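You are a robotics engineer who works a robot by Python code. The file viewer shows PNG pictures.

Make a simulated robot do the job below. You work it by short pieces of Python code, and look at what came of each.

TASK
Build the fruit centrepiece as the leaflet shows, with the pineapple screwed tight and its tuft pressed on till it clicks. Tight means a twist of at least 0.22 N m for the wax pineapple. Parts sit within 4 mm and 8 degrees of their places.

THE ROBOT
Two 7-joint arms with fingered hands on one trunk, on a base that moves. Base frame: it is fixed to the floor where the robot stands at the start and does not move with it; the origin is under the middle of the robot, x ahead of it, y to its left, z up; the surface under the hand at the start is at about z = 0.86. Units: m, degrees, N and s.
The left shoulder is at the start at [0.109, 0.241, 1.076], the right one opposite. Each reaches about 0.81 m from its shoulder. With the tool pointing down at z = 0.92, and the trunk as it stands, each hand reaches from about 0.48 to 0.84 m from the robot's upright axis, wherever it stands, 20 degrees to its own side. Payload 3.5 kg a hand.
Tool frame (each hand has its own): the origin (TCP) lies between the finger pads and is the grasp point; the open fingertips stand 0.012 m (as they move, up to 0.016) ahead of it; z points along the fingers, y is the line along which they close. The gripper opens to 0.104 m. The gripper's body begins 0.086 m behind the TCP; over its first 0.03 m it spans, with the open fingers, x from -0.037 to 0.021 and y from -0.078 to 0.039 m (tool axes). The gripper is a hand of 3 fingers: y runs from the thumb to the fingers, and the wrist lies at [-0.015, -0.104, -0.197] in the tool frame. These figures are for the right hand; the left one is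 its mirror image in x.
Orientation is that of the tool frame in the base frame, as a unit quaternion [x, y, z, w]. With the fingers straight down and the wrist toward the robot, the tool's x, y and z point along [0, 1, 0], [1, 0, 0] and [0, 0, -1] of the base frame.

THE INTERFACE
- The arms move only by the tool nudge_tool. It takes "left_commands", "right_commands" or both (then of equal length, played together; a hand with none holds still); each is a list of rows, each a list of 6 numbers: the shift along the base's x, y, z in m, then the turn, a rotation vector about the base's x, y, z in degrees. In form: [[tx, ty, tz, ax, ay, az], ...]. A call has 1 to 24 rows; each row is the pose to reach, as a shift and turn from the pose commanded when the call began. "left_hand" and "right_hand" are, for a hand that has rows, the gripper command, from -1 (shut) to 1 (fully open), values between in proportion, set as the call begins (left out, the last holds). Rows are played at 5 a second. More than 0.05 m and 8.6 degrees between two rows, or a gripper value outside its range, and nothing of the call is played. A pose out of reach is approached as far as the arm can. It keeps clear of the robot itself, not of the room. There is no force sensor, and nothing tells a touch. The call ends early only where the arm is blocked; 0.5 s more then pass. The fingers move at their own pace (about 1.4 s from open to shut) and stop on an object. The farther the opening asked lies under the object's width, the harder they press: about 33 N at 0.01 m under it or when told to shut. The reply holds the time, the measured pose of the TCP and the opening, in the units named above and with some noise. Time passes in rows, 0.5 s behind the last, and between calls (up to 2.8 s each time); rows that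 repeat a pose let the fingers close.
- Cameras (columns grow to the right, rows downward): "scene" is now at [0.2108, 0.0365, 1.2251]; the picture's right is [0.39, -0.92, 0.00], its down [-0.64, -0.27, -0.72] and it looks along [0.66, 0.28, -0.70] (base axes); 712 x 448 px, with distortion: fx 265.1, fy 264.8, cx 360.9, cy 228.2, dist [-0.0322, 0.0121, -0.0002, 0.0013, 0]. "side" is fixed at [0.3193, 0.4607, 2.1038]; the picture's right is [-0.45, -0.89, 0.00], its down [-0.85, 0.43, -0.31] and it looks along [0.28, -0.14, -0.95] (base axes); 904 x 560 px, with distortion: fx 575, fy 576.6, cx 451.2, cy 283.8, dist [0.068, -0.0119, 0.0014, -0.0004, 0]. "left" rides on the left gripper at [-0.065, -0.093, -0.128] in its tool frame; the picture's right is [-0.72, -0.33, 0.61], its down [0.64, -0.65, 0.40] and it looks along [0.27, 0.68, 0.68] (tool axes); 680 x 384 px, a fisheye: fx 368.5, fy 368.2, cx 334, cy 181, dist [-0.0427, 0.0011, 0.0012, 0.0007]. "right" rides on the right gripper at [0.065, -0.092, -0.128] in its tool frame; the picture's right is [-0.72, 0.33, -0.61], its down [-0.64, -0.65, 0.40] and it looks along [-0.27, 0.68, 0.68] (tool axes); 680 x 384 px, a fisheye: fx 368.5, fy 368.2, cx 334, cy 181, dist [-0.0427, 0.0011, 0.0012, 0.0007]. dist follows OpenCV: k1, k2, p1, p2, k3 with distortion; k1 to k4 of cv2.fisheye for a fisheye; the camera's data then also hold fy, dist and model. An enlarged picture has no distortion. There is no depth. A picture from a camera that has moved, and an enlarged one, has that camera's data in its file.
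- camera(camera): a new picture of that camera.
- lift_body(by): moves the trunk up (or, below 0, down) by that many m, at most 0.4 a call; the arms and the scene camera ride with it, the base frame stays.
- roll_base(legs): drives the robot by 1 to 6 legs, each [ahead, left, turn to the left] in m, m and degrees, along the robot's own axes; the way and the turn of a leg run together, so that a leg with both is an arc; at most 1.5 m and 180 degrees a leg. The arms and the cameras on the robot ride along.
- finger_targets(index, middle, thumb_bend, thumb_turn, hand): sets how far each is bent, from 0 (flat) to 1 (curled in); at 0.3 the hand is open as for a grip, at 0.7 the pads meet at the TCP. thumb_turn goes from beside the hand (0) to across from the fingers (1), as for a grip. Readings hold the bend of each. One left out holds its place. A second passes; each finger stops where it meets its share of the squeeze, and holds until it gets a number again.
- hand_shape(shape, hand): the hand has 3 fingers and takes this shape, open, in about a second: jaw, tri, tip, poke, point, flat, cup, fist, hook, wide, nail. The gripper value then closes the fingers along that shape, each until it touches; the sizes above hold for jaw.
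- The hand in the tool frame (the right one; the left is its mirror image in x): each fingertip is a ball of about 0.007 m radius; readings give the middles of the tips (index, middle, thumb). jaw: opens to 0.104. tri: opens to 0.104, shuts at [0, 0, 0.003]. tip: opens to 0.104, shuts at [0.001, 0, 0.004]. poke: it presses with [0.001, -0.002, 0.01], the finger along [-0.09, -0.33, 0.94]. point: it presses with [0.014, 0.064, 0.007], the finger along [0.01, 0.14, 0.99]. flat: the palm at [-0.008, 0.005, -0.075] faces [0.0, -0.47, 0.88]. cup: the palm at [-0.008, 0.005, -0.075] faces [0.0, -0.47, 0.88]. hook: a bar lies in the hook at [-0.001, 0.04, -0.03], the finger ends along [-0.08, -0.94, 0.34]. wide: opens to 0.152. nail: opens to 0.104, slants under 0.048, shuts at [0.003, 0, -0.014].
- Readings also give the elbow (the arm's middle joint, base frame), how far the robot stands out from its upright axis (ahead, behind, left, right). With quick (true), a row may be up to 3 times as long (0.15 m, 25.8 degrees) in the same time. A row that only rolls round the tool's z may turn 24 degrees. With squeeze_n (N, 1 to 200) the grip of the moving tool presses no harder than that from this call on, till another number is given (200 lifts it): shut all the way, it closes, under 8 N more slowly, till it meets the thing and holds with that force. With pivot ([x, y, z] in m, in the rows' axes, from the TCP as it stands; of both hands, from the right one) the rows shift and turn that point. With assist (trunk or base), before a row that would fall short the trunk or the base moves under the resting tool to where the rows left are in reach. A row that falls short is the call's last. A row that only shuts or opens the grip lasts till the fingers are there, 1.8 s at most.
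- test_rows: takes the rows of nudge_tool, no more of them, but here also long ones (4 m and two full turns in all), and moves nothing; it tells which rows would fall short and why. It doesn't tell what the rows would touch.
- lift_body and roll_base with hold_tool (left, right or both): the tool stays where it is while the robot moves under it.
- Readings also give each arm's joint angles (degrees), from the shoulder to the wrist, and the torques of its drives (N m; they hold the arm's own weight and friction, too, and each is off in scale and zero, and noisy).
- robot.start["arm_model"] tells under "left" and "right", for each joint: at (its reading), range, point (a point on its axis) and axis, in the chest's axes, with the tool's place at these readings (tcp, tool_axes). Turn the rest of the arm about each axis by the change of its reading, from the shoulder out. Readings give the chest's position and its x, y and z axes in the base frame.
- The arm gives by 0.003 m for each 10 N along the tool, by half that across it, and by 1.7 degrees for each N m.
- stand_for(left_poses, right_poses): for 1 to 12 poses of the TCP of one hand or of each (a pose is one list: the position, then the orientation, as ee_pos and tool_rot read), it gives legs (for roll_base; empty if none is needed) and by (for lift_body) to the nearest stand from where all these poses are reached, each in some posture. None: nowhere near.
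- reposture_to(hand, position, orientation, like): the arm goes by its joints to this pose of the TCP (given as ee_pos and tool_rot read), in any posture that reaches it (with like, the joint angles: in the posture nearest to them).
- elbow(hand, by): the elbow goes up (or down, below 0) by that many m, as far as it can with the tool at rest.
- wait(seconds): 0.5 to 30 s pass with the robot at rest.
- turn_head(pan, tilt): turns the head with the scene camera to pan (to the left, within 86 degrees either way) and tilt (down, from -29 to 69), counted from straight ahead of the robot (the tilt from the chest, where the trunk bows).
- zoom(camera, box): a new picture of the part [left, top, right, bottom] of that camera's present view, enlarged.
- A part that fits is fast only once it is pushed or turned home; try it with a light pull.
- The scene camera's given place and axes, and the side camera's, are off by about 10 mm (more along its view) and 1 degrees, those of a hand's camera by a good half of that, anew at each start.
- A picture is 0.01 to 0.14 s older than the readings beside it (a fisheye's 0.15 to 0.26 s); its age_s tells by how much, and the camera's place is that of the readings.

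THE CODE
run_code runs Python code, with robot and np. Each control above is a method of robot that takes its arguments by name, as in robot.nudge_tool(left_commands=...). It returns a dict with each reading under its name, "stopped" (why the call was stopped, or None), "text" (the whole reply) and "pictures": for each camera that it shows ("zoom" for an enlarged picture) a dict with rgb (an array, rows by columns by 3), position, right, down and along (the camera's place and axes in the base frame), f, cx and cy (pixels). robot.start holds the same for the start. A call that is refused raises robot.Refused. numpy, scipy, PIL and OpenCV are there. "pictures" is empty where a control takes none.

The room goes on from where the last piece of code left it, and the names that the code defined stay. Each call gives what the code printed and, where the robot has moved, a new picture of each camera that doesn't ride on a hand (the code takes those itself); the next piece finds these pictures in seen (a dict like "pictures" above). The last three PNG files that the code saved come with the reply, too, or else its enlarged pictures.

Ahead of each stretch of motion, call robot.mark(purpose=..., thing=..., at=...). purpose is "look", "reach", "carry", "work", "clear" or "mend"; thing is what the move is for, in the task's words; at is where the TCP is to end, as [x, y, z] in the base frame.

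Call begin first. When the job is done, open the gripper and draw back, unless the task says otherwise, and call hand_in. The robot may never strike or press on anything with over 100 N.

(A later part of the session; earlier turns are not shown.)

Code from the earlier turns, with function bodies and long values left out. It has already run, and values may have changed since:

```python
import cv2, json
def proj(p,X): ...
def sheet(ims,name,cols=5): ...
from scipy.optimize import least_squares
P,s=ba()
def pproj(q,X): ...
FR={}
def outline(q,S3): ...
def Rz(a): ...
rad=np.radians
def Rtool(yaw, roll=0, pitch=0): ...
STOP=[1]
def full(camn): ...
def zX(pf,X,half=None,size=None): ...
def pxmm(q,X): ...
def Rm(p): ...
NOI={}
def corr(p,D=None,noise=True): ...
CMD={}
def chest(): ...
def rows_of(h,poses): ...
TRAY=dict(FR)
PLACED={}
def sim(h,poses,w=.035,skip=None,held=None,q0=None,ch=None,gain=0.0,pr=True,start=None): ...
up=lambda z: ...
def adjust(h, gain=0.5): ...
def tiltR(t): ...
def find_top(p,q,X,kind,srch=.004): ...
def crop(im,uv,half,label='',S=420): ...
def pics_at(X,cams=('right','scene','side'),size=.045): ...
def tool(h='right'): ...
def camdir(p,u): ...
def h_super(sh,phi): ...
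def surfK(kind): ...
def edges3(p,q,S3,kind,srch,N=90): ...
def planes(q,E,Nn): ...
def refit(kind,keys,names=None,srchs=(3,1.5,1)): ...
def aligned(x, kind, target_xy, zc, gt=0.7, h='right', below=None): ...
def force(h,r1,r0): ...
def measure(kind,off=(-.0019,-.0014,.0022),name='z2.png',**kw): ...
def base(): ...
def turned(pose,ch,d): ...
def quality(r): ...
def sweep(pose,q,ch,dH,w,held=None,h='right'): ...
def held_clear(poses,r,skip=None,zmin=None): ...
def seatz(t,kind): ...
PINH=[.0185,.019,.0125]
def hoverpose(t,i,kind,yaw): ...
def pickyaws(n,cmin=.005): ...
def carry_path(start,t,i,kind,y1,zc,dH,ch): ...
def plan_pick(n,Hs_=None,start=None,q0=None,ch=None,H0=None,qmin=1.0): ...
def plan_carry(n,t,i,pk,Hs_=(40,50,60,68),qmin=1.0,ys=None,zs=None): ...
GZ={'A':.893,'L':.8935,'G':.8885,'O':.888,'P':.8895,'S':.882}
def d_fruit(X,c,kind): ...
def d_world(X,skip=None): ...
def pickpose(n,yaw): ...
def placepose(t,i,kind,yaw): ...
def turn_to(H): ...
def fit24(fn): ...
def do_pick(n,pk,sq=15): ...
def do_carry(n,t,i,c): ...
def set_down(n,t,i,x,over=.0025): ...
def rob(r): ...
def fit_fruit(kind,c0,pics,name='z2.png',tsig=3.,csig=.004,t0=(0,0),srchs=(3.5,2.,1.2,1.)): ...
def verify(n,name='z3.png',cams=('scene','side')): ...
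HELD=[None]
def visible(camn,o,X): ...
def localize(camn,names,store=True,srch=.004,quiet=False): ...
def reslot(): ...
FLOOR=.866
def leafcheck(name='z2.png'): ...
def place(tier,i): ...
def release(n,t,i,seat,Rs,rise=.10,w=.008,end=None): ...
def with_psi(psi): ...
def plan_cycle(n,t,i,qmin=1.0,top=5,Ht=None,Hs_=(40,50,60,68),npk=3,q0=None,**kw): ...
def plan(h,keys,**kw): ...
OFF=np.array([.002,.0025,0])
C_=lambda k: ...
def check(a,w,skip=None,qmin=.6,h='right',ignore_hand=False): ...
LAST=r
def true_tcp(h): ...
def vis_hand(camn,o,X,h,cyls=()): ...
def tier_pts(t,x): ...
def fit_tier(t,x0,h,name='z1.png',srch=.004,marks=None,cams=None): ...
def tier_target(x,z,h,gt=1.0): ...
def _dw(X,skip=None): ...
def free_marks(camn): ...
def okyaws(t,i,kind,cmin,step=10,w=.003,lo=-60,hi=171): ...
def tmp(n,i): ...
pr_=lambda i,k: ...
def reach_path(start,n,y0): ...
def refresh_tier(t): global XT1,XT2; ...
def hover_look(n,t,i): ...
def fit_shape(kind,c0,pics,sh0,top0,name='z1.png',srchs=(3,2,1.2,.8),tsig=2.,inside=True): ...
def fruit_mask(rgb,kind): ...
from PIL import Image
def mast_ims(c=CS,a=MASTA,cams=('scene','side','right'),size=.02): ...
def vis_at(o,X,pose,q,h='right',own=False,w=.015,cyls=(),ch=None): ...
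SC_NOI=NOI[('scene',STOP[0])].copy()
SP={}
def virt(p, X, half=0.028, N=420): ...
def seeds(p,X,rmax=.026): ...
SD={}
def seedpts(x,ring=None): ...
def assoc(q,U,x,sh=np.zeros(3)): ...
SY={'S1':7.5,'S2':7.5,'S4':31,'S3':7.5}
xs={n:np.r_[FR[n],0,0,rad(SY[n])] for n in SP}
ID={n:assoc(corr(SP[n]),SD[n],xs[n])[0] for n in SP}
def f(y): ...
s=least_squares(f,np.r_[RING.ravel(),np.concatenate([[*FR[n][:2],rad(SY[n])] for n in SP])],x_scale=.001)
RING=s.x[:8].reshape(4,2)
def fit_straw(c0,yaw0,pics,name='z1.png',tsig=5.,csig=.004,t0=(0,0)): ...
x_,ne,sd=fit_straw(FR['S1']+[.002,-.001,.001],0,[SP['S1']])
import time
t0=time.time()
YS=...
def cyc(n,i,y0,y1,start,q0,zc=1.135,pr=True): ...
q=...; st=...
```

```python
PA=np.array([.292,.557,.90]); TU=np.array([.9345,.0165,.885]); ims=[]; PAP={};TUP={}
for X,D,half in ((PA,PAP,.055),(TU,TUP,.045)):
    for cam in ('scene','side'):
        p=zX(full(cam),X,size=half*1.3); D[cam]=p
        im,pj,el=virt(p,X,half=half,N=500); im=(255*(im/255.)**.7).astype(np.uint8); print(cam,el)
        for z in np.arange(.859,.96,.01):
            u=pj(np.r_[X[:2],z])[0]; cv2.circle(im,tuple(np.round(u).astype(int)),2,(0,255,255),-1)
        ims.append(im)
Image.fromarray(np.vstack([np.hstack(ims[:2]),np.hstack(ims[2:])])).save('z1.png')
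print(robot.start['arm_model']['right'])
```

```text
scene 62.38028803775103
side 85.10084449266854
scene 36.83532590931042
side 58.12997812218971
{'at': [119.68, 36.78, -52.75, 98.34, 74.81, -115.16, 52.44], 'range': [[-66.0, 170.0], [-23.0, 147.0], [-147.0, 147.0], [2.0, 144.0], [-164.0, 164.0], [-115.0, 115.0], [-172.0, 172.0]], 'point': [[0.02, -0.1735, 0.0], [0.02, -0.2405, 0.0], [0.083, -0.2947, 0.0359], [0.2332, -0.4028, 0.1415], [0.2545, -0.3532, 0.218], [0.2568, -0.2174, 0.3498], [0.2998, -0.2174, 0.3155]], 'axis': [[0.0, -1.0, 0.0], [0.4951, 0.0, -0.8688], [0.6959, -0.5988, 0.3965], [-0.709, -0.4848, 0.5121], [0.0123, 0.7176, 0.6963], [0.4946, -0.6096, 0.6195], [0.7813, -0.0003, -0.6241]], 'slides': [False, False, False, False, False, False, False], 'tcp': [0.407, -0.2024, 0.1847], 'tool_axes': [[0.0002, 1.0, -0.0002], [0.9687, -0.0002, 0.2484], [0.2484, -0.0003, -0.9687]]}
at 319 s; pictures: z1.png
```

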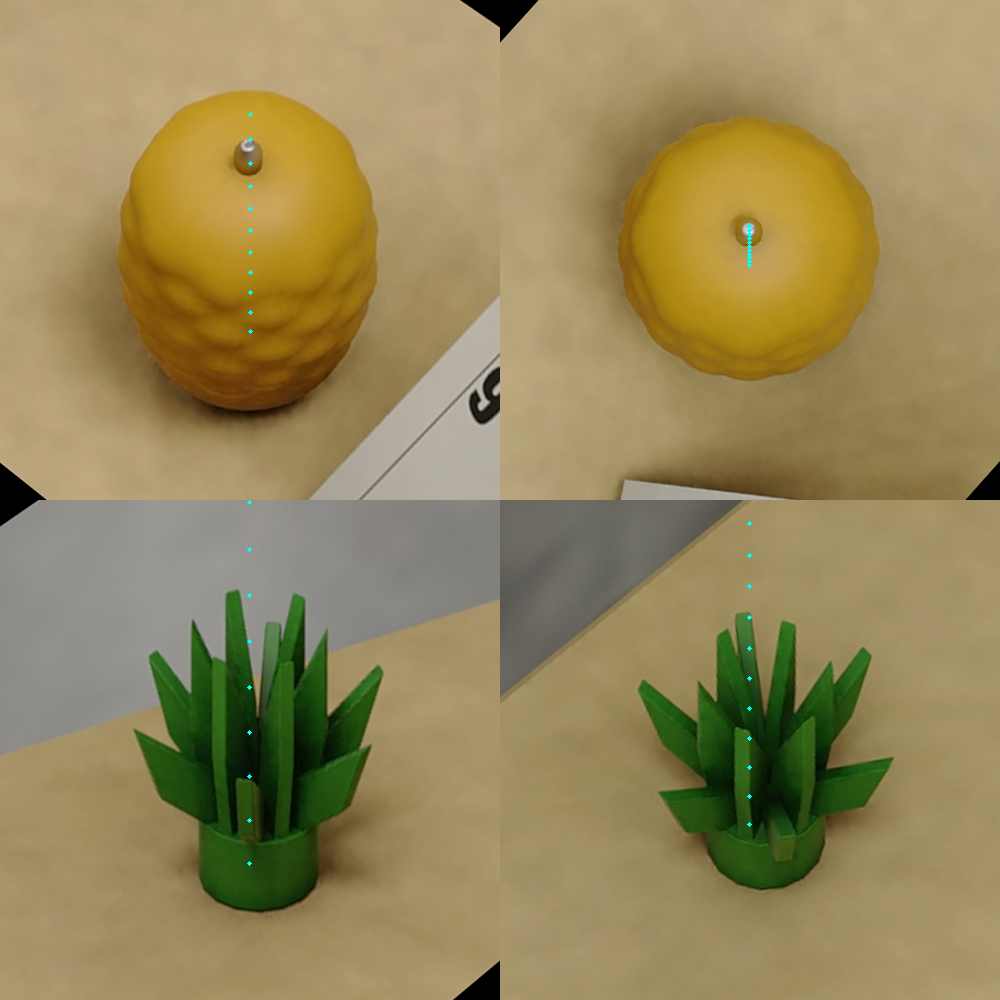

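```python
print({k:v for k,v in LAST.items() if k not in('pictures','text')})
H0=base()[2]; b_=np.r_[base()[:2],0]
def emu(poses,dH):
    Rr=Rz(rad(-dH)); return [(b_+Rr@(p-b_),Rr@R) for p,R in poses]
for dH in (0,10,20):
  for y in (30,45,60,75):
    R=Rtool(y); p=np.r_[P['pp'][:2],.915]+R@OFF
    st,c_=turned(CMD['right'],chest(),dH)
    a=plan('right',[(np.r_[p[:2],1.22],R),(p,R)],start=st,blend=.08); print(dH,y,end=' '); sim('right',a,.04,ch=c_)
    print('     ',robot.test_rows(right_commands=rows_of('right',emu(a[::2]+[a[-1]],dH)))['text'][:260].replace('\n',' | '))
```

```text
{'stopped': None, 't': 319.2, 'left_ee_pos': [0.1402, 0.7979, 1.2706], 'left_tool_rot': [0.436, 0.9, 0.002, 0.0], 'left_grip_width': 0.065, 'left_shape': 'jaw', 'left_bend': [0.45, 0.45, 0.46, 0.99], 'left_fingertips': [[-0.0065, 0.04, 0.0039], [0.0114, 0.0395, 0.0041], [-0.0001, -0.0405, 0.0028]], 'left_joint angles': [109.9, 82.4, -73.9, 109.1, 87.5, -85.5, 23.7], 'left_joint torques': [9.0, -2.8, 6.87, -1.19, -0.14, 0.68, 0.14], 'left_elbow': [-0.1804, 0.6705, 1.3235], 'right_ee_pos': [0.7028, 0.4457, 1.1488], 'right_tool_rot': [0.293, 0.956, 0.012, -0.005], 'right_grip_width': 0.0489, 'right_shape': 'jaw', 'right_bend': [0.51, 0.5, 0.53, 1.0], 'right_fingertips': [[0.0057, 0.032, 0.0039], [-0.0112, 0.0326, 0.0049], [0.0001, -0.0332, 0.0036]], 'right_joint angles': [88.4, 40.1, -72.3, 81.0, 67.9, -68.5, 26.6], 'right_joint torques': [16.46, 0.32, 5.84, -0.18, -0.16, 0.72, 0.05], 'right_elbow': [0.5858, 0.0825, 1.2818], "right joints allow a turn about the tool's z of": [100.0, -60.0], 'trunk travel left (down, up)': [-0.392, 0.362], 'robot x, y, heading': [0.0931, 0.2018, 41.4], 'stands out': [0.688, 0.24, 0.599, 0.487], 'chest position': [0.1109, 0.2132, 1.299], 'chest axes': [[0.7483,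 0.6602, -0.0655], [-0.6616, 0.7499, 0.0], [0.0491, 0.0433, 0.9979]], 'head pan, tilt': [-10.1, 41.9]}
0 30 n 20 hand 0.038 leaf 0.040 arm 0.022 margin 2(j6) err 0.000 dq 10 psi 77..87 end 87 L 0.491 [  73.  -18. -108.   76.   39.  -90.  116.]
      every row is in reach | right fingertips at the last pose, as now bent (base frame): [[0.319, 0.581, 0.911], [0.328, 0.567, 0.911], [0.266, 0.543, 0.912]]
0 45 n 20 hand 0.038 leaf 0.040 arm 0.011 margin 10(j6) err 0.000 dq 8 psi 77..87 end 87 L 0.471 [  74.  -13. -108.   83.   35.  -83.  105.]
      every row is in reach | right fingertips at the last pose, as now bent (base frame): [[0.312, 0.587, 0.911], [0.324, 0.576, 0.911], [0.27, 0.537, 0.912]]
0 60 n 20 hand 0.038 leaf 0.030 arm 0.001 margin 16(j2) err 0.000 dq 7 psi 77..86 end 86 L 0.457 [  73.   -7. -106.   88.   31.  -75.   92.]
      every row is in reach | right fingertips at the last pose, as now bent (base frame): [[0.303, 0.591, 0.911], [0.319, 0.583, 0.911], [0.276, 0.531, 0.912]]
0 75 n 20 hand 0.038 leaf 0.019 arm -0.015 margin 21(j2) err 0.000 dq 6 psi 76..84 end 83 L 0.449 [  72.   -2. -103.   91.   31.  -65.   76.]
      every row is in reach | right fingertips at the last pose, as now bent (base frame): [[0.294, 0.592, 0.911], [0.311, 0.589, 0.911], [0.283, 0.528, 0.912]]
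10 30 n 19 hand 0.038 leaf 0.040 arm 0.026 margin 2(j6) err 0.000 dq 11 psi 77..93 end 93 L 0.464 [  78.   -9. -111.   86.   44.  -92.  126.]
      every row is in reach | right fingertips at the last pose, as now bent (base frame): [[0.381, 0.536, 0.911], [0.388, 0.521, 0.911], [0.322, 0.508, 0.912]]
10 45 n 18 hand 0.038 leaf 0.040 arm -0.001 margin 5(j6) err 0.000 dq 10 psi 77..86 end 86 L 0.443 [  74.   -2. -106.   93.   33.  -89.  111.]
      every row is in reach | right fingertips at the last pose, as now bent (base frame): [[0.375, 0.543, 0.911], [0.386, 0.53, 0.911], [0.326, 0.501, 0.912]]
10 60 n 18 hand 0.038 leaf 0.030 arm -0.013 margin 14(j6) err 0.000 dq 8 psi 77..85 end 85 L 0.427 [  73.    3. -105.   97.   29.  -81.   98.]
      every row is in reach | right fingertips at the last pose, as now bent (base frame): [[0.368, 0.548, 0.911], [0.381, 0.538, 0.911], [0.331, 0.495, 0.912]]
10 75 n 18 hand 0.038 leaf 0.019 arm -0.021 margin 23(j6) err 0.000 dq 6 psi 76..84 end 83 L 0.418 [  71.    8. -102.  100.   27.  -71.   83.]
      every row is in reach | right fingertips at the last pose, as now bent (base frame): [[0.359, 0.551, 0.911], [0.375, 0.545, 0.911], [0.337, 0.49, 0.912]]
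20 30 n 18 hand 0.038 leaf 0.040 arm 0.023 margin 0(j6) err 0.000 dq 15 psi 77..96 end 96 L 0.433 [  81.    1. -113.   95.   47.  -95.  135.]
      every row is in reach | right fingertips at the last pose, as now bent (base frame): [[0.435, 0.481, 0.911], [0.439, 0.465, 0.911], [0.372, 0.464, 0.912]]
20 45 n 17 hand 0.038 leaf 0.040 arm 0.005 margin 5(j6) err 0.000 dq 12 psi 77..92 end 92 L 0.412 [  78.    7. -110.  101.   37.  -91.  122.]
      every row is in reach | right fingertips at the last pose, as now bent (base frame): [[0.43, 0.489, 0.911], [0.439, 0.474, 0.911], [0.374, 0.456, 0.912]]
20 60 n 17 hand 0.038 leaf 0.030 arm -0.017 margin 9(j6) err 0.000 dq 10 psi 77..85 end 85 L 0.395 [  72.   13. -104.  106.   27.  -86.  104.]
      every row is in reach | right fingertips at the last pose, as now bent (base frame): [[0.424, 0.496, 0.911], [0.436, 0.483, 0.911], [0.378, 0.449, 0.912]]
20 75 n 17 hand 0.038 leaf 0.019 arm -0.028 margin 18(j6) err 0.000 dq 7 psi 77..84 end 83 L 0.385 [  70.   19. -102.  109.   24.  -77.   89.]
      every row is in reach | right fingertips at the last pose, as now bent (base frame): [[0.416, 0.5, 0.911], [0.43, 0.491, 0.911], [0.384, 0.443, 0.912]]
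at 319 s; pictures: scene, side
```

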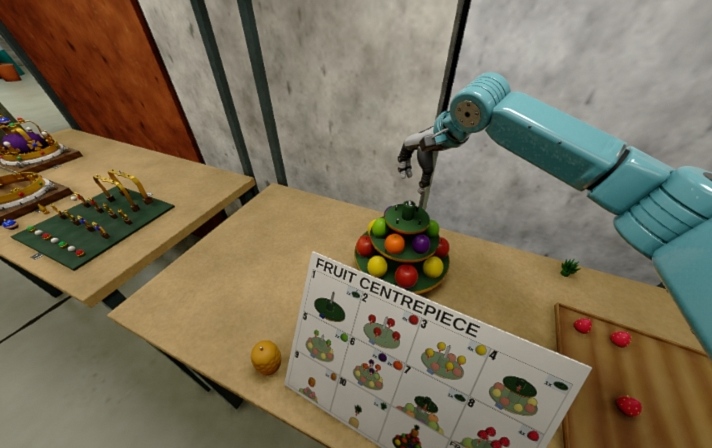

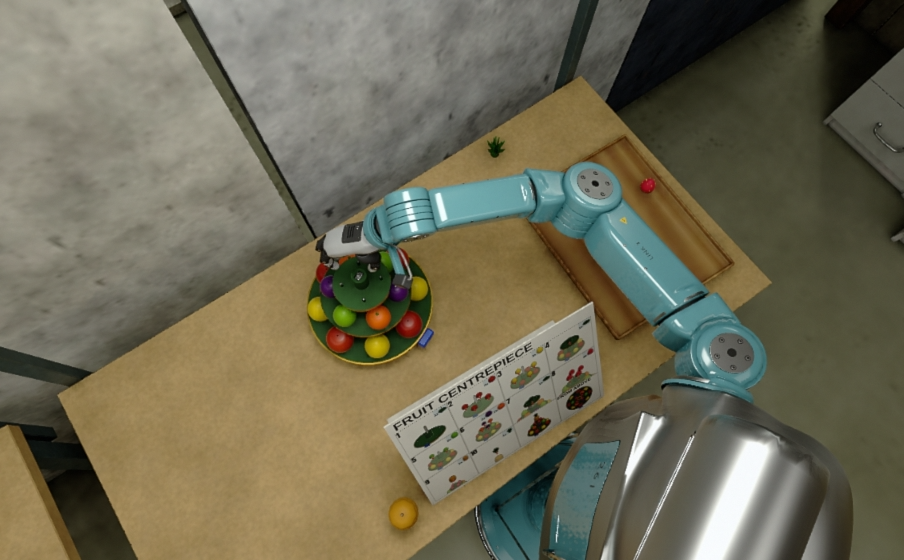

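```python
def cyc2(n,i,y0,y1,start,q0,ch,zc=1.135,pr=False):
    a=reach_path(start,n,y0); r1=sim('right',a,.024,n,q0=q0,pr=pr,ch=ch)
    b=carry_path(a[-1],2,i,'S',y1,zc,0,ch); sp=placepose(2,i,'S',y1); r2=sim('right',b+[sp],.016,n,q0=r1['q'],pr=pr,ch=ch)
    e=(sp[0]+up(.075),sp[1]); r3=sim('right',[(sp[0]+up(z),sp[1]) for z in(.03,.06,.075)],.02,n,q0=r2['q'],pr=False,ch=ch)
    up_=lambda r:dict(r,hand=r['hand']+.003)
    return e,r3['q'],min(quality(up_(r1)),quality(up_(r2))),len(a)+len(b),r3['psi'][-1],max(r1['dq'],r2['dq'])
q=np.array(LAST['right_joint angles']); st=CMD['right']; ch=chest()
for n,i,y0,y1 in [('S1',1,-40,10),('S2',0,-30,60)]:
    st,q,ql,nr,ps,dq=cyc2(n,i,y0,y1,st,q,ch); print(n,ql,nr,ps)
t0=time.time()
for dH in (0,-10,-18):
    s_,c_=turned(st,ch,dH)
    for n in ('S3','S4'):
        out=[]
        for y0 in (-40,-20,0,20,40,60):
            for i,y1 in ((2,60),(3,5)):
                e,q2,ql,nr,ps,dq=cyc2(n,i,y0,y1,s_,q,c_); out.append((round(ql,1),y0,i,nr,round(ps),round(dq)))
        print(dH,n,[tuple(map(float,o)) for o in sorted(out,reverse=True)[:5]],round(time.time()-t0))
```

```text
S1 1.4031145323374368 45 77.95158373701621
S2 1.3247373554271047 41 74.04159418189695
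0 S3 [(0.9, -20.0, 3.0, 45.0, 71.0, 12.0), (0.9, -20.0, 2.0, 50.0, 67.0, 11.0), (0.8, 20.0, 2.0, 49.0, 56.0, 12.0), (0.8, 0.0, 2.0, 49.0, 59.0, 14.0), (0.1, 40.0, 2.0, 46.0, 49.0, 20.0)] 5
0 S4 [(0.9, 60.0, 2.0, 42.0, 56.0, 16.0), (0.6, 40.0, 2.0, 42.0, 56.0, 24.0), (0.5, 20.0, 2.0, 42.0, 65.0, 12.0), (0.3, 20.0, 3.0, 41.0, 73.0, 12.0), (0.2, 0.0, 3.0, 42.0, 72.0, 11.0)] 10
-10 S3 [(1.7, -20.0, 2.0, 48.0, 70.0, 10.0), (1.3, 0.0, 2.0, 47.0, 57.0, 12.0), (1.3, -20.0, 3.0, 43.0, 73.0, 11.0), (0.9, 0.0, 3.0, 44.0, 59.0, 14.0), (0.1, -40.0, 3.0, 45.0, 75.0, 8.0)] 15
-10 S4 [(1.1, 60.0, 2.0, 40.0, 62.0, 15.0), (0.9, 20.0, 2.0, 40.0, 66.0, 13.0), (0.8, 20.0, 3.0, 39.0, 70.0, 13.0), (0.6, 0.0, 3.0, 39.0, 73.0, 10.0), (0.6, 0.0, 2.0, 41.0, 70.0, 10.0)] 19
-18 S3 [(1.8, 0.0, 3.0, 42.0, 73.0, 9.0), (1.7, 0.0, 2.0, 45.0, 70.0, 9.0), (1.7, -20.0, 2.0, 46.0, 71.0, 9.0), (1.6, -20.0, 3.0, 41.0, 75.0, 9.0), (0.4, 20.0, 3.0, 42.0, 72.0, 17.0)] 24
-18 S4 [(1.7, 40.0, 2.0, 38.0, 69.0, 10.0), (1.6, 60.0, 2.0, 38.0, 69.0, 14.0), (1.4, 40.0, 3.0, 37.0, 71.0, 16.0), (1.4, 20.0, 2.0, 38.0, 71.0, 12.0), (1.3, 20.0, 3.0, 37.0, 73.0, 12.0)] 29
at 319 s; pictures: none, as the robot has not moved
```

```python
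def yawof(R): return np.degrees(np.arctan2(R[1,1],R[0,1]))
SREL={}; XS={}
_measure0=measure
def measure(kind,off=(-.0019,-.0014,.0022),name='z2.png',**kw):
    if kind!='S': return _measure0(kind,off,name,**kw)
    n=CUR[0]; pt,Rt=tool(); c0=pt+Rt@np.array(off)
    x,ne,sd=fit_straw(c0,yawof(Rt)+SREL[n],pics_at(c0,size=.034),name); SREL[n]=np.degrees(x[5])-yawof(Rt); XS[n]=x
    print('centre',x[:3],'in tool',(Rt.T@(x[:3]-pt)*1000).round(1),'tilt',np.degrees(x[3:5]).round(1),'yaw rel %.0f'%SREL[n],ne,sd); return x[:5]
def scene_fix():
    NOI.pop(('scene',STOP[0]),None); m=free_marks('scene')
    if len(m)>=3: localize('scene',m,store=False,srch=.002)
    if ('scene',STOP[0]) not in NOI: NOI['scene',STOP[0]]=SC_NOI
def verifyS(n,name='z3.png'):
    NOI.setdefault(('scene',STOP[0]),SC_NOI)
    x,ne,sd=fit_straw(PLACED[n],np.degrees(XS[n][5]),pics_at(PLACED[n],('scene','side','right'),size=.034),name); XS[n]=x
    print(n,'off (mm)',((x[:3]-PLACED[n])*1000).round(1),'tilt',np.degrees(x[3:5]).round(1),ne,sd)
def lookS(n,i):
    HELD[0]=.019; refresh_tier(2); scene_fix(); localize('right',free_marks('right'),store=False,srch=.003); HELD[0]=None
    x=measure('S',off=(-OFF[0],-OFF[1],GZ['S']-FR[n][2]),name='z1.png'); bl=FR[n][2]-FLOOR
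    b=x[:3]-tiltR(x[3:])[:,2]*bl; print('hole - pin (mm)',((b-place(2,i)[0]-up(PINH[2]))*1000).round(1)); return x
def goS(n,i,y0,y1,zc=1.135,sq=12):
    CUR[0]=n; H=base()[2]; SREL[n]=SY[n]-y0
    do_pick(n,dict(y=y0,H=H),sq=sq); NOI['scene',STOP[0]]=SC_NOI
    xg=measure('S',off=(-OFF[0],-OFF[1],GZ['S']-FR[n][2]),name='z2.png'); print('moved by',((xg[:3]-FR[n])*1000).round(1))
    if np.degrees(np.abs(xg[3:]).max())>10: raise RuntimeError('tilted')
    do_carry(n,2,i,dict(y=y1,H=H,zc=zc,pk=dict(H=H))); return lookS(n,i)
CUR=[None]
x=goS('S1',1,-40,10)
```

```text
n 22 hand 0.005 leaf 0.154 arm 0.109 margin 27(j4) err 0.000 dq 7 psi 77..124 end 124 L 0.451 [ 58.  88. -98.  90.  40. -54. 116.]
t 324.0 right [ 0.7598 -0.0952  0.8806] err mm [-0.8 -0.5 -1.4] deg [0.   0.   0.05] yaw -39.9 grip 0.0489 q [53.3, 88.1, -92.9, 90.0, 40.2, -53.6, 115.9] sw 121.0 tq [5.6, 7.72, 3.54, -1.04, -0.6, -0.01, 0.12] 
grip 0.0263 [[0.0063, 0.0199, 0.0032], [-0.0112, 0.02, 0.0036], [0.0003, -0.021, 0.0033]]
centre [ 0.7596 -0.0973  0.8874] in tool [-3.4 -0.1 -5.1] tilt [-0.7  0.8] yaw rel 48 ['4/5', '2/2', '0/0'] sd [0.9 0.5 0.9] mm [1.1 0.9] deg
moved by [ 2.2 -2.7  1.6]
n 23 hand 0.013 leaf 0.167 arm 0.088 margin 15(j6) err 0.000 dq 8 psi 75..122 end 75 L 0.522 [ 84.  20. -75.  64.  41. -85.  72.]
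t 330.8 right [0.7171 0.4833 1.0853] err mm [ 0.8 -0.5 -0.2] deg [0.  0.  0.3] yaw 10.3 grip 0.025 q [86.0, 21.1, -78.5, 64.2, 44.3, -83.7, 73.8] sw 80.0 tq [18.22, 0.31, 4.35, 0.71, -0.64, 0.48, 0.14] 
scene shift [-0.3 -0.   0.2] [-0.   -0.03  0.01] pins {'v0': 0.1, 'v2': 0.3, 'v3': 0.1}
right shift [-0.2 -1.3  0.7] [ 0.03 -0.    0.01] pins {'v2': 0.1}
centre [0.7156 0.4815 1.091 ] in tool [-1.5 -1.8 -5.7] tilt [-0.4  0.5] yaw rel 47 ['6/6', '3/3', '0/0'] sd [0.7 0.4 0.6] mm [0.6 0.7] deg
hole - pin (mm) [ 1.3 -0.1 13.7]
at 331 s; pictures: scene, side, z2.png, z1.png
```

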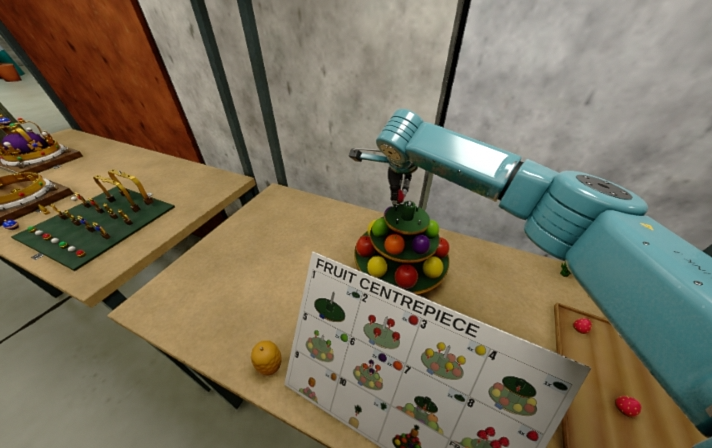

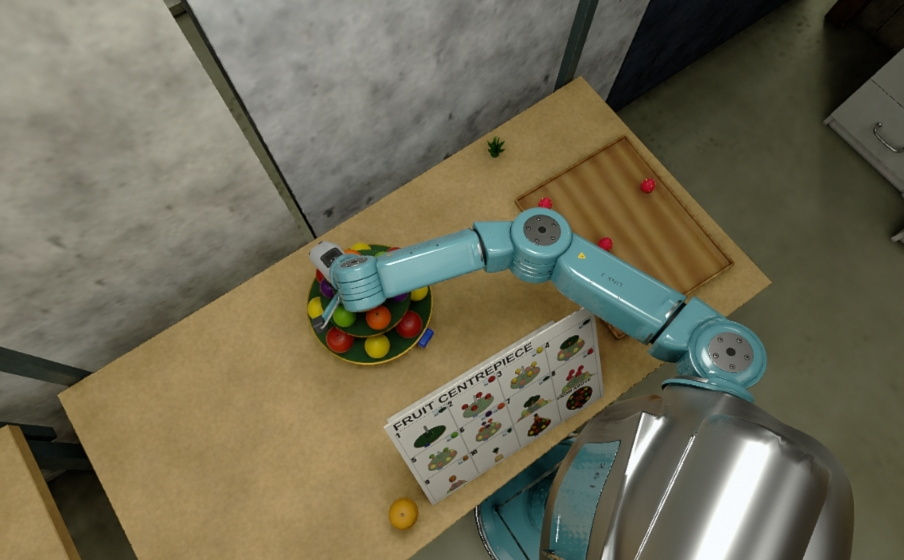

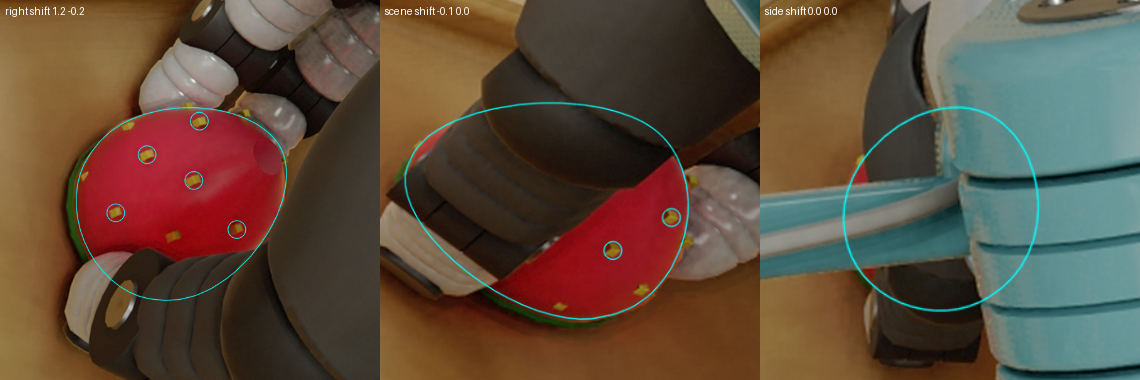

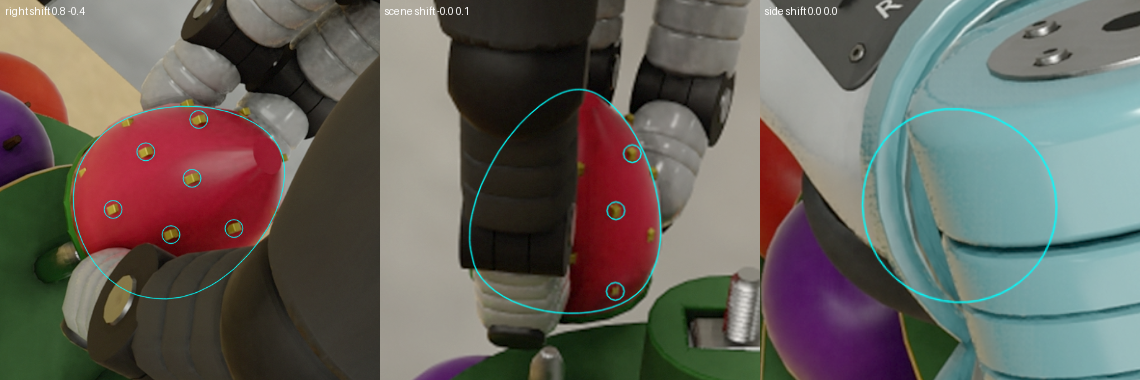

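```python
_measure1=measure
def measure(kind,**kw):
    NOI.setdefault(('scene',STOP[0]),SC_NOI); return _measure1(kind,**kw)
seat,Rs=set_down('S1',2,1,x)
```

```text
t 332.5 right [0.7149 0.4829 1.0585] err mm [-0.  -0.9  1.7] deg [ 0.2  -0.19  0.14] yaw 10.1 grip 0.025 q [83.2, 21.4, -79.1, 65.0, 42.0, -81.6, 75.8] sw 80.0 tq [15.22, 0.59, 3.8, 0.53, -0.43, 0.26, 0.01] 
centre [0.7142 0.4809 1.0649] in tool [-1.8 -1.  -6.4] tilt [-0.  -0.2] yaw rel 48 ['6/6', '4/4', '0/0'] sd [0.7 0.4 0.6] mm [0.5 0.6] deg
F [-0.3 -1.1 -4.1] off place (mm) [ 0.  -0.5 -0. ]
at 332 s; pictures: scene, side, z2.png
```

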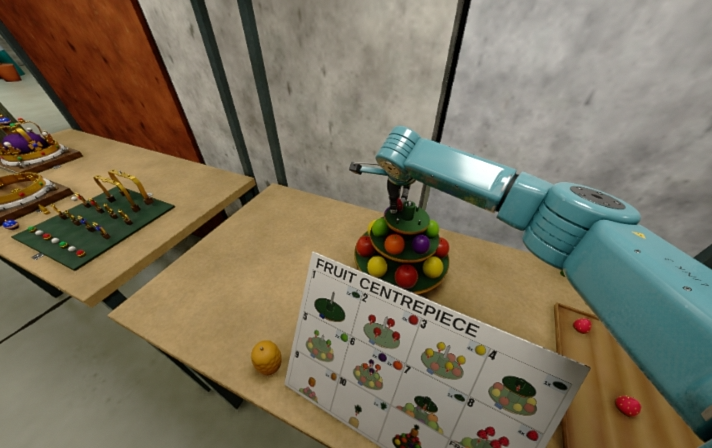

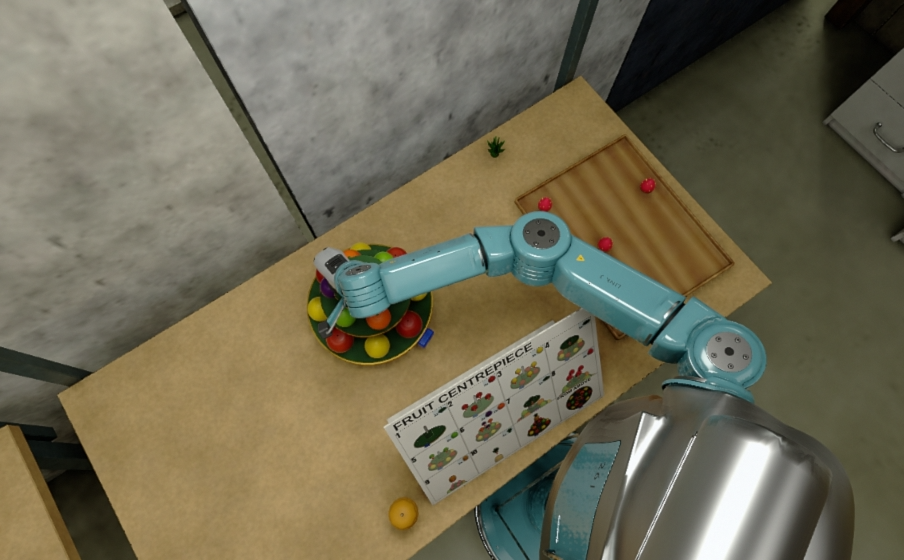

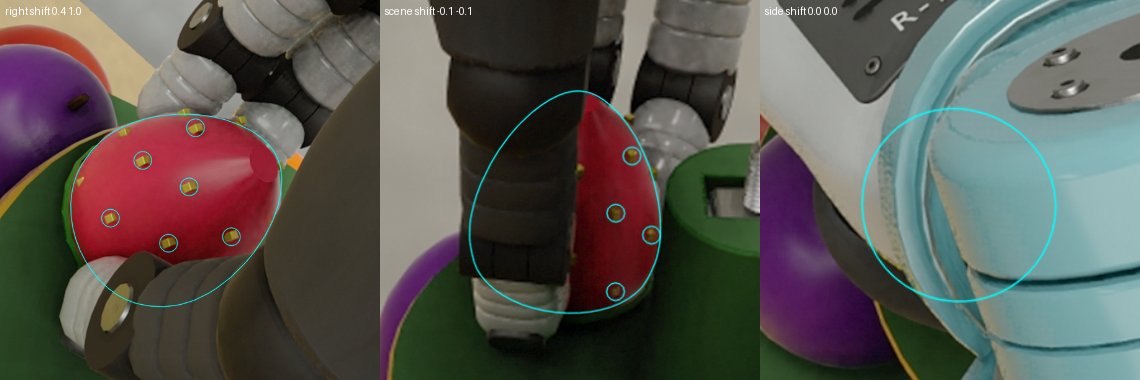

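```python
release('S1',2,1,seat,Rs,rise=.075,w=.009); verifyS('S1')
q=np.array(LAST['right_joint angles']); 
for y0,y1 in ((-30,55),(-30,60),(-20,60),(-10,60),(-40,50)): print(y0,y1,cyc2('S2',0,y0,y1,CMD['right'],q,chest())[2:])
```

```text
t 334.9 right [0.7162 0.4833 1.1343] err mm [ 1.1 -0.6 -0. ] deg [ 0.03 -0.04  0.23] yaw 10.2 grip 0.0412 q [90.8, 20.9, -77.2, 64.4, 46.6, -87.5, 71.6] sw 79.0 tq [18.39, 0.36, 4.52, 0.36, -0.54, 0.38, 0.06] 
S1 off (mm) [-0.1 -1.2  0.5] tilt [-0.   0.2] ['9/9', '0/0', '9/9'] sd [0.6 0.4 0.5] mm [0.3 0.3] deg
-30 55 (np.float64(1.3446168371766791), 41, np.float64(74.90696303431143), np.float64(8.306333928966758))
-30 60 (np.float64(1.3446168371766791), 41, np.float64(74.53448357733781), np.float64(9.208074088566004))
-20 60 (np.float64(1.5452824774960365), 40, np.float64(74.47535900597528), np.float64(8.641381922752956))
-10 60 (np.float64(1.449880755051712), 40, np.float64(74.31918802022582), np.float64(8.798656229877452))
-40 50 (np.float64(1.1349582656856647), 41, np.float64(75.14737513333483), np.float64(8.49825305387833))
at 335 s; pictures: scene, side, z3.png
```

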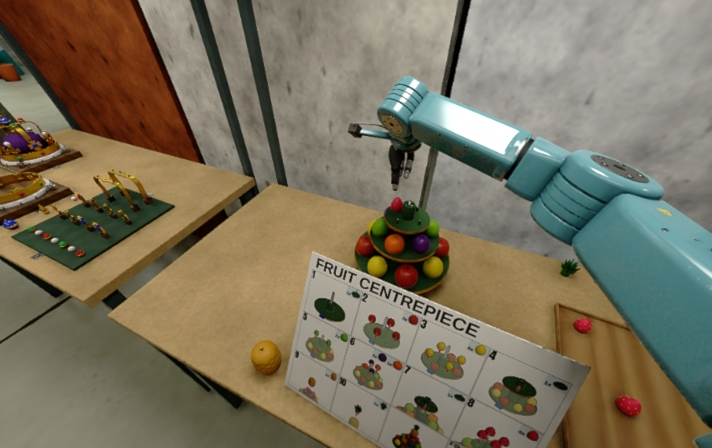

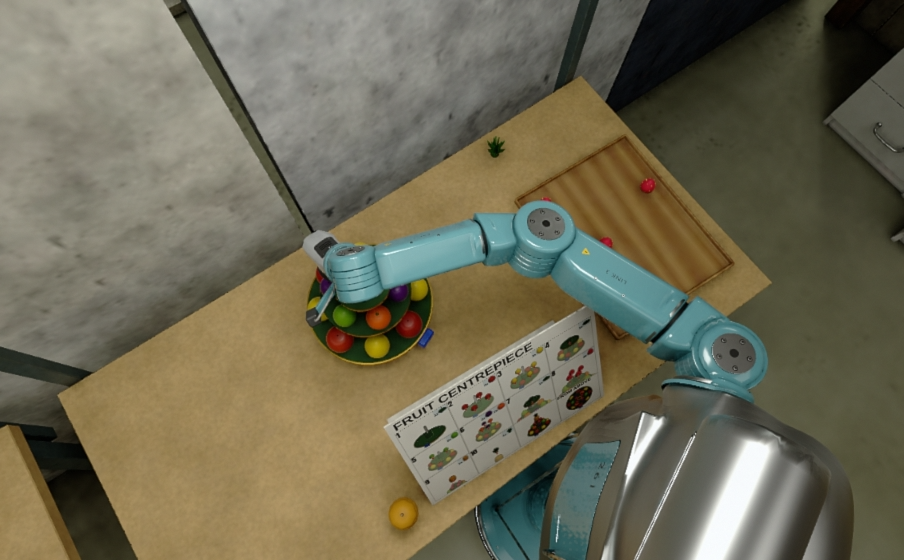

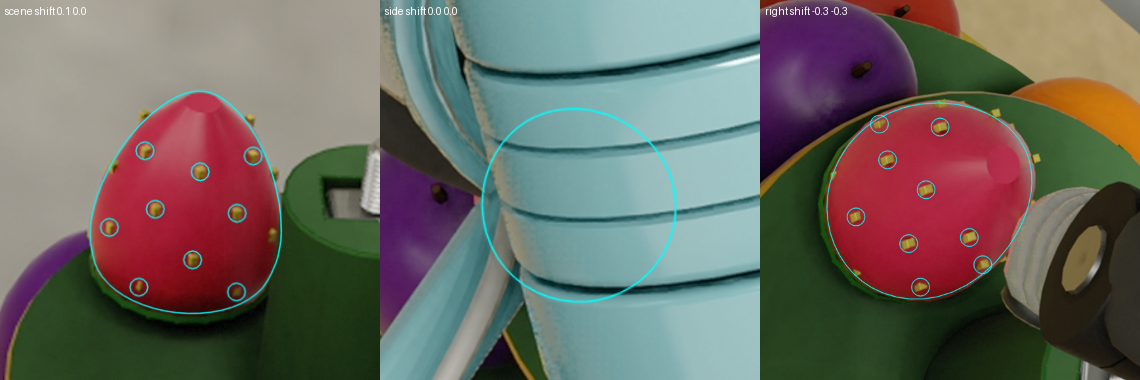

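```python
x=goS('S2',0,-20,60)
```

```text
n 19 hand 0.003 leaf 0.144 arm 0.106 margin 19(j6) err 0.000 dq 9 psi 79..120 end 120 L 0.426 [ 56.  86. -95.  97.  31. -51. 109.]
t 339.4 right [ 0.7542 -0.0204  0.8834] err mm [ 1.8 -1.6  1.4] deg [ 0.16 -0.03  0.05] yaw -20.0 grip 0.0486 q [51.5, 86.7, -89.2, 97.2, 31.9, -50.3, 107.9] sw 117.0 tq [6.66, 8.25, 4.17, -0.38, -0.46, 0.07, 0.05] 
grip 0.0262 [[0.0056, 0.0203, 0.0044], [-0.0121, 0.0196, 0.0041], [0.0003, -0.0205, 0.0028]]
centre [ 0.754  -0.0222  0.8868] in tool [-1.8  0.3 -3.2] tilt [0.1 2.1] yaw rel 27 ['5/5', '3/3', '3/3'] sd [0.4 0.3 0.7] mm [0.4 0.6] deg
moved by [ 4.7 -2.4  1. ]
n 21 hand 0.013 leaf 0.148 arm 0.084 margin 30(j4) err 0.000 dq 8 psi 71..119 end 72 L 0.509 [ 80.  38. -68.  70.  68. -63.  11.]
t 345.7 right [0.7411 0.4351 1.0858] err mm [ 1.1 -2.3  0.3] deg [ 0.    0.   -0.27] yaw 59.7 grip 0.0262 q [82.7, 38.7, -72.6, 69.8, 70.8, -60.4, 12.3] sw 77.0 tq [16.27, 0.28, 5.32, 0.58, -0.18, 0.84, 0.1] 
tier moved [ 0.18 -0.01] turn -0.72 ['v2', 'v3']
scene shift [-0.4  0.  -0. ] [-0.   -0.03 -0.01] pins {'v2': 0.1, 'v3': 0.1}
right shift [ 0.2 -1.6 -0.1] [ 0.03 -0.    0.  ] pins {'v2': 0.5, 'v3': 0.2}
centre [0.742  0.4368 1.0903] in tool [ 0.1  1.9 -4.5] tilt [-2.2 -0.4] yaw rel 28 ['6/6', '6/6', '6/6'] sd [0.3 0.2 0.4] mm [0.3 0.4] deg
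hole - pin (mm) [ 1.6  2.3 13. ]
at 346 s; pictures: scene, side, z2.png, z1.png
```

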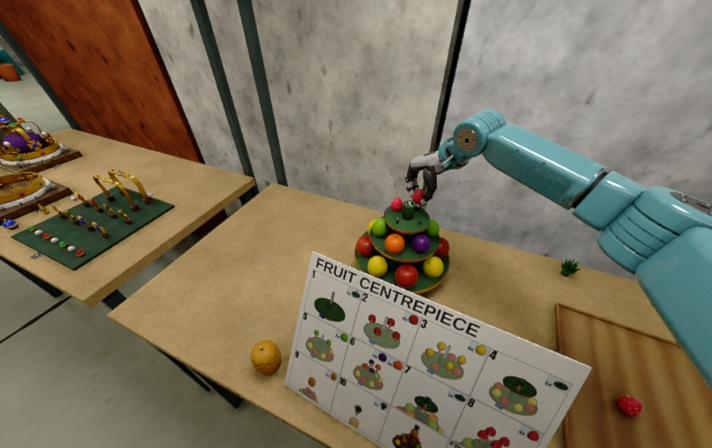

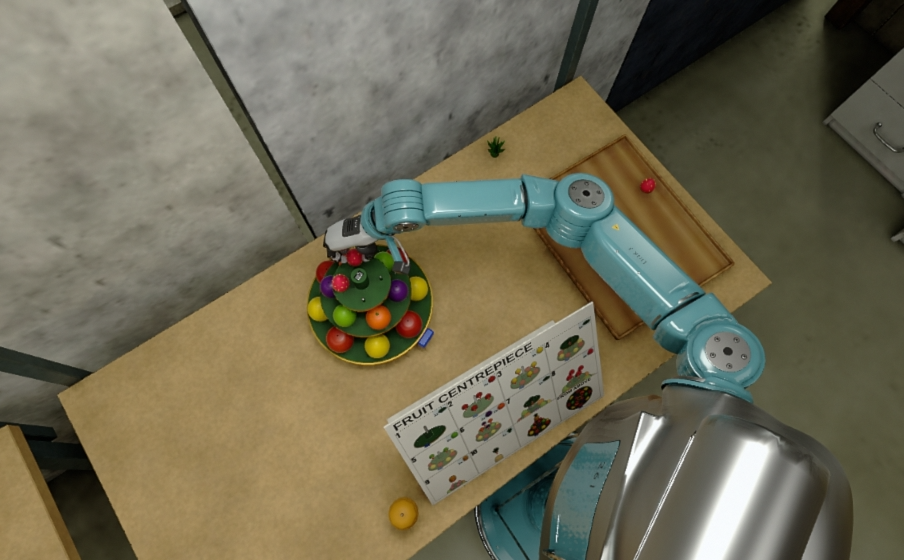

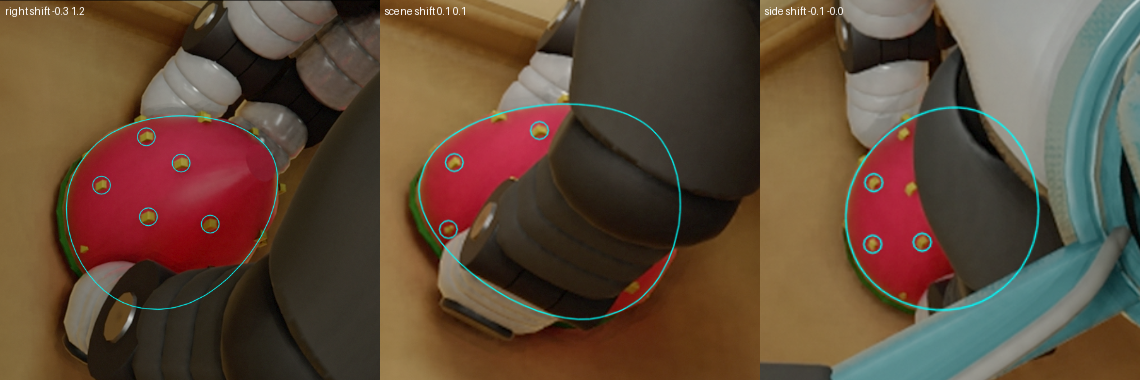

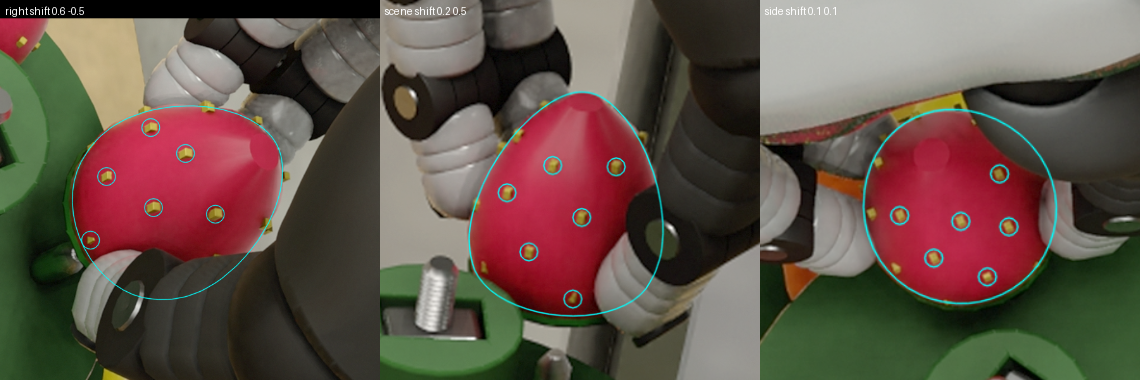

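```python
seat,Rs=set_down('S2',2,0,x)
release('S2',2,0,seat,Rs,rise=.075,w=.009); verifyS('S2')
OFF=np.array([.0012,.0005,0])
q=np.array(LAST['right_joint angles']); st=CMD['right']
for o in [[('S3',3,-20,5),('S4',2,60,65)],[('S3',3,-10,8),('S4',2,70,70)],[('S4',2,60,65),('S3',3,-10,8)]]:
    s_,q_=st,q
    for n,i,y0,y1 in o: s_,q_,ql,nr,ps,dq=cyc2(n,i,y0,y1,s_,q_,chest(),pr=True); print('  ->',n,i,y0,y1,round(ql,2),nr,round(ps))
```

```text
t 347.4 right [0.7399 0.4345 1.0607] err mm [ 1.5 -0.2  3.2] deg [-0.03  0.16  0.21] yaw 60.2 grip 0.0262 q [79.0, 39.7, -72.1, 70.4, 70.4, -56.2, 11.8] sw 75.0 tq [13.91, 0.53, 4.25, 0.45, -0.11, 0.59, -0.01] 
centre [0.7409 0.4351 1.0642] in tool [-0.5  1.1 -3.5] tilt [-0.2  0.7] yaw rel 28 ['5/5', '4/4', '6/6'] sd [0.3 0.2 0.5] mm [0.4 0.6] deg
F [-0.4 -1.1 -3.7] off place (mm) [ 0.4  1.3 -0.6]
t 350.1 right [0.742  0.4355 1.1358] err mm [3.2 0.2 0.8] deg [-0.15  0.19  0.21] yaw 60.2 grip 0.0401 q [87.2, 39.6, -71.3, 70.5, 74.1, -64.2, 11.3] sw 75.0 tq [15.76, 0.71, 5.11, 0.21, -0.09, 0.86, 0.09] 
S2 off (mm) [ 0.7  1.  -0.7] tilt [-0.1  0.2] ['6/6', '7/7', '8/8'] sd [0.3 0.2 0.5] mm [0.3 0.4] deg
n 23 hand 0.004 leaf 0.123 arm 0.105 margin 11(j3) err 0.000 dq 9 psi 76..128 end 128 L 0.464 [  94.  116. -136.   86.   36.  -20.   80.]
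n 23 hand 0.004 leaf 0.133 arm 0.069 margin 11(j6) err 0.000 dq 12 psi 72..128 end 74 L 0.457 [ 76.  34. -71.  88.  38. -95.  83.]
  -> S3 3 -20 5 0.91 45 72
n 20 hand 0.005 leaf 0.058 arm 0.091 margin 10(j4) err 0.000 dq 36 psi 72..125 end 120 L 0.423 [  98.  121. -136.   98.  131.  -28.  -79.]
n 23 hand 0.004 leaf 0.077 arm 0.035 margin 15(j3) err 0.000 dq 15 psi 56..120 end 57 L 0.469 [ 64.  33. -50.  84.  53. -73.  14.]
  -> S4 2 60 65 -0.61 42 55
n 23 hand 0.005 leaf 0.121 arm 0.105 margin 11(j3) err 0.000 dq 9 psi 76..131 end 129 L 0.474 [  93.  117. -136.   83.   51.  -11.   57.]
n 24 hand 0.003 leaf 0.125 arm 0.067 margin 13(j6) err 0.000 dq 13 psi 71..134 end 72 L 0.454 [ 75.  34. -69.  89.  37. -94.  80.]
  -> S3 3 -10 8 0.9 46 71
n 20 hand 0.005 leaf 0.061 arm 0.089 margin 12(j3) err 0.000 dq 32 psi 71..123 end 123 L 0.438 [  96.  117. -135.   94.  140.  -34.  -93.]
n 23 hand 0.005 leaf 0.085 arm 0.041 margin 16(j3) err 0.000 dq 14 psi 57..123 end 59 L 0.474 [ 66.  34. -51.  83.  58. -70.   8.]
  -> S4 2 70 70 -0.22 42 57
n 20 hand 0.005 leaf 0.088 arm 0.105 margin 11(j3) err 0.000 dq 13 psi 76..119 end 119 L 0.423 [  99.  122. -136.   98.  129.  -28.  -78.]
n 23 hand 0.004 leaf 0.077 arm 0.045 margin 15(j3) err 0.000 dq 14 psi 60..118 end 61 L 0.469 [ 67.  34. -54.  84.  55. -70.  16.]
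  -> S4 2 60 65 0.93 42 59
n 23 hand 0.005 leaf 0.096 arm 0.072 margin 12(j3) err 0.000 dq 12 psi 60..143 end 136 L 0.474 [  86.  114. -135.   83.   36.   -8.   77.]
n 24 hand 0.003 leaf 0.125 arm 0.029 margin 5(j6) err 0.000 dq 16 psi 56..147 end 57 L 0.454 [  64.   29.  -53.   89.   26. -100.   70.]
  -> S3 3 -10 8 0.43 46 56
at 350 s; pictures: scene, side, z2.png, z3.png
```

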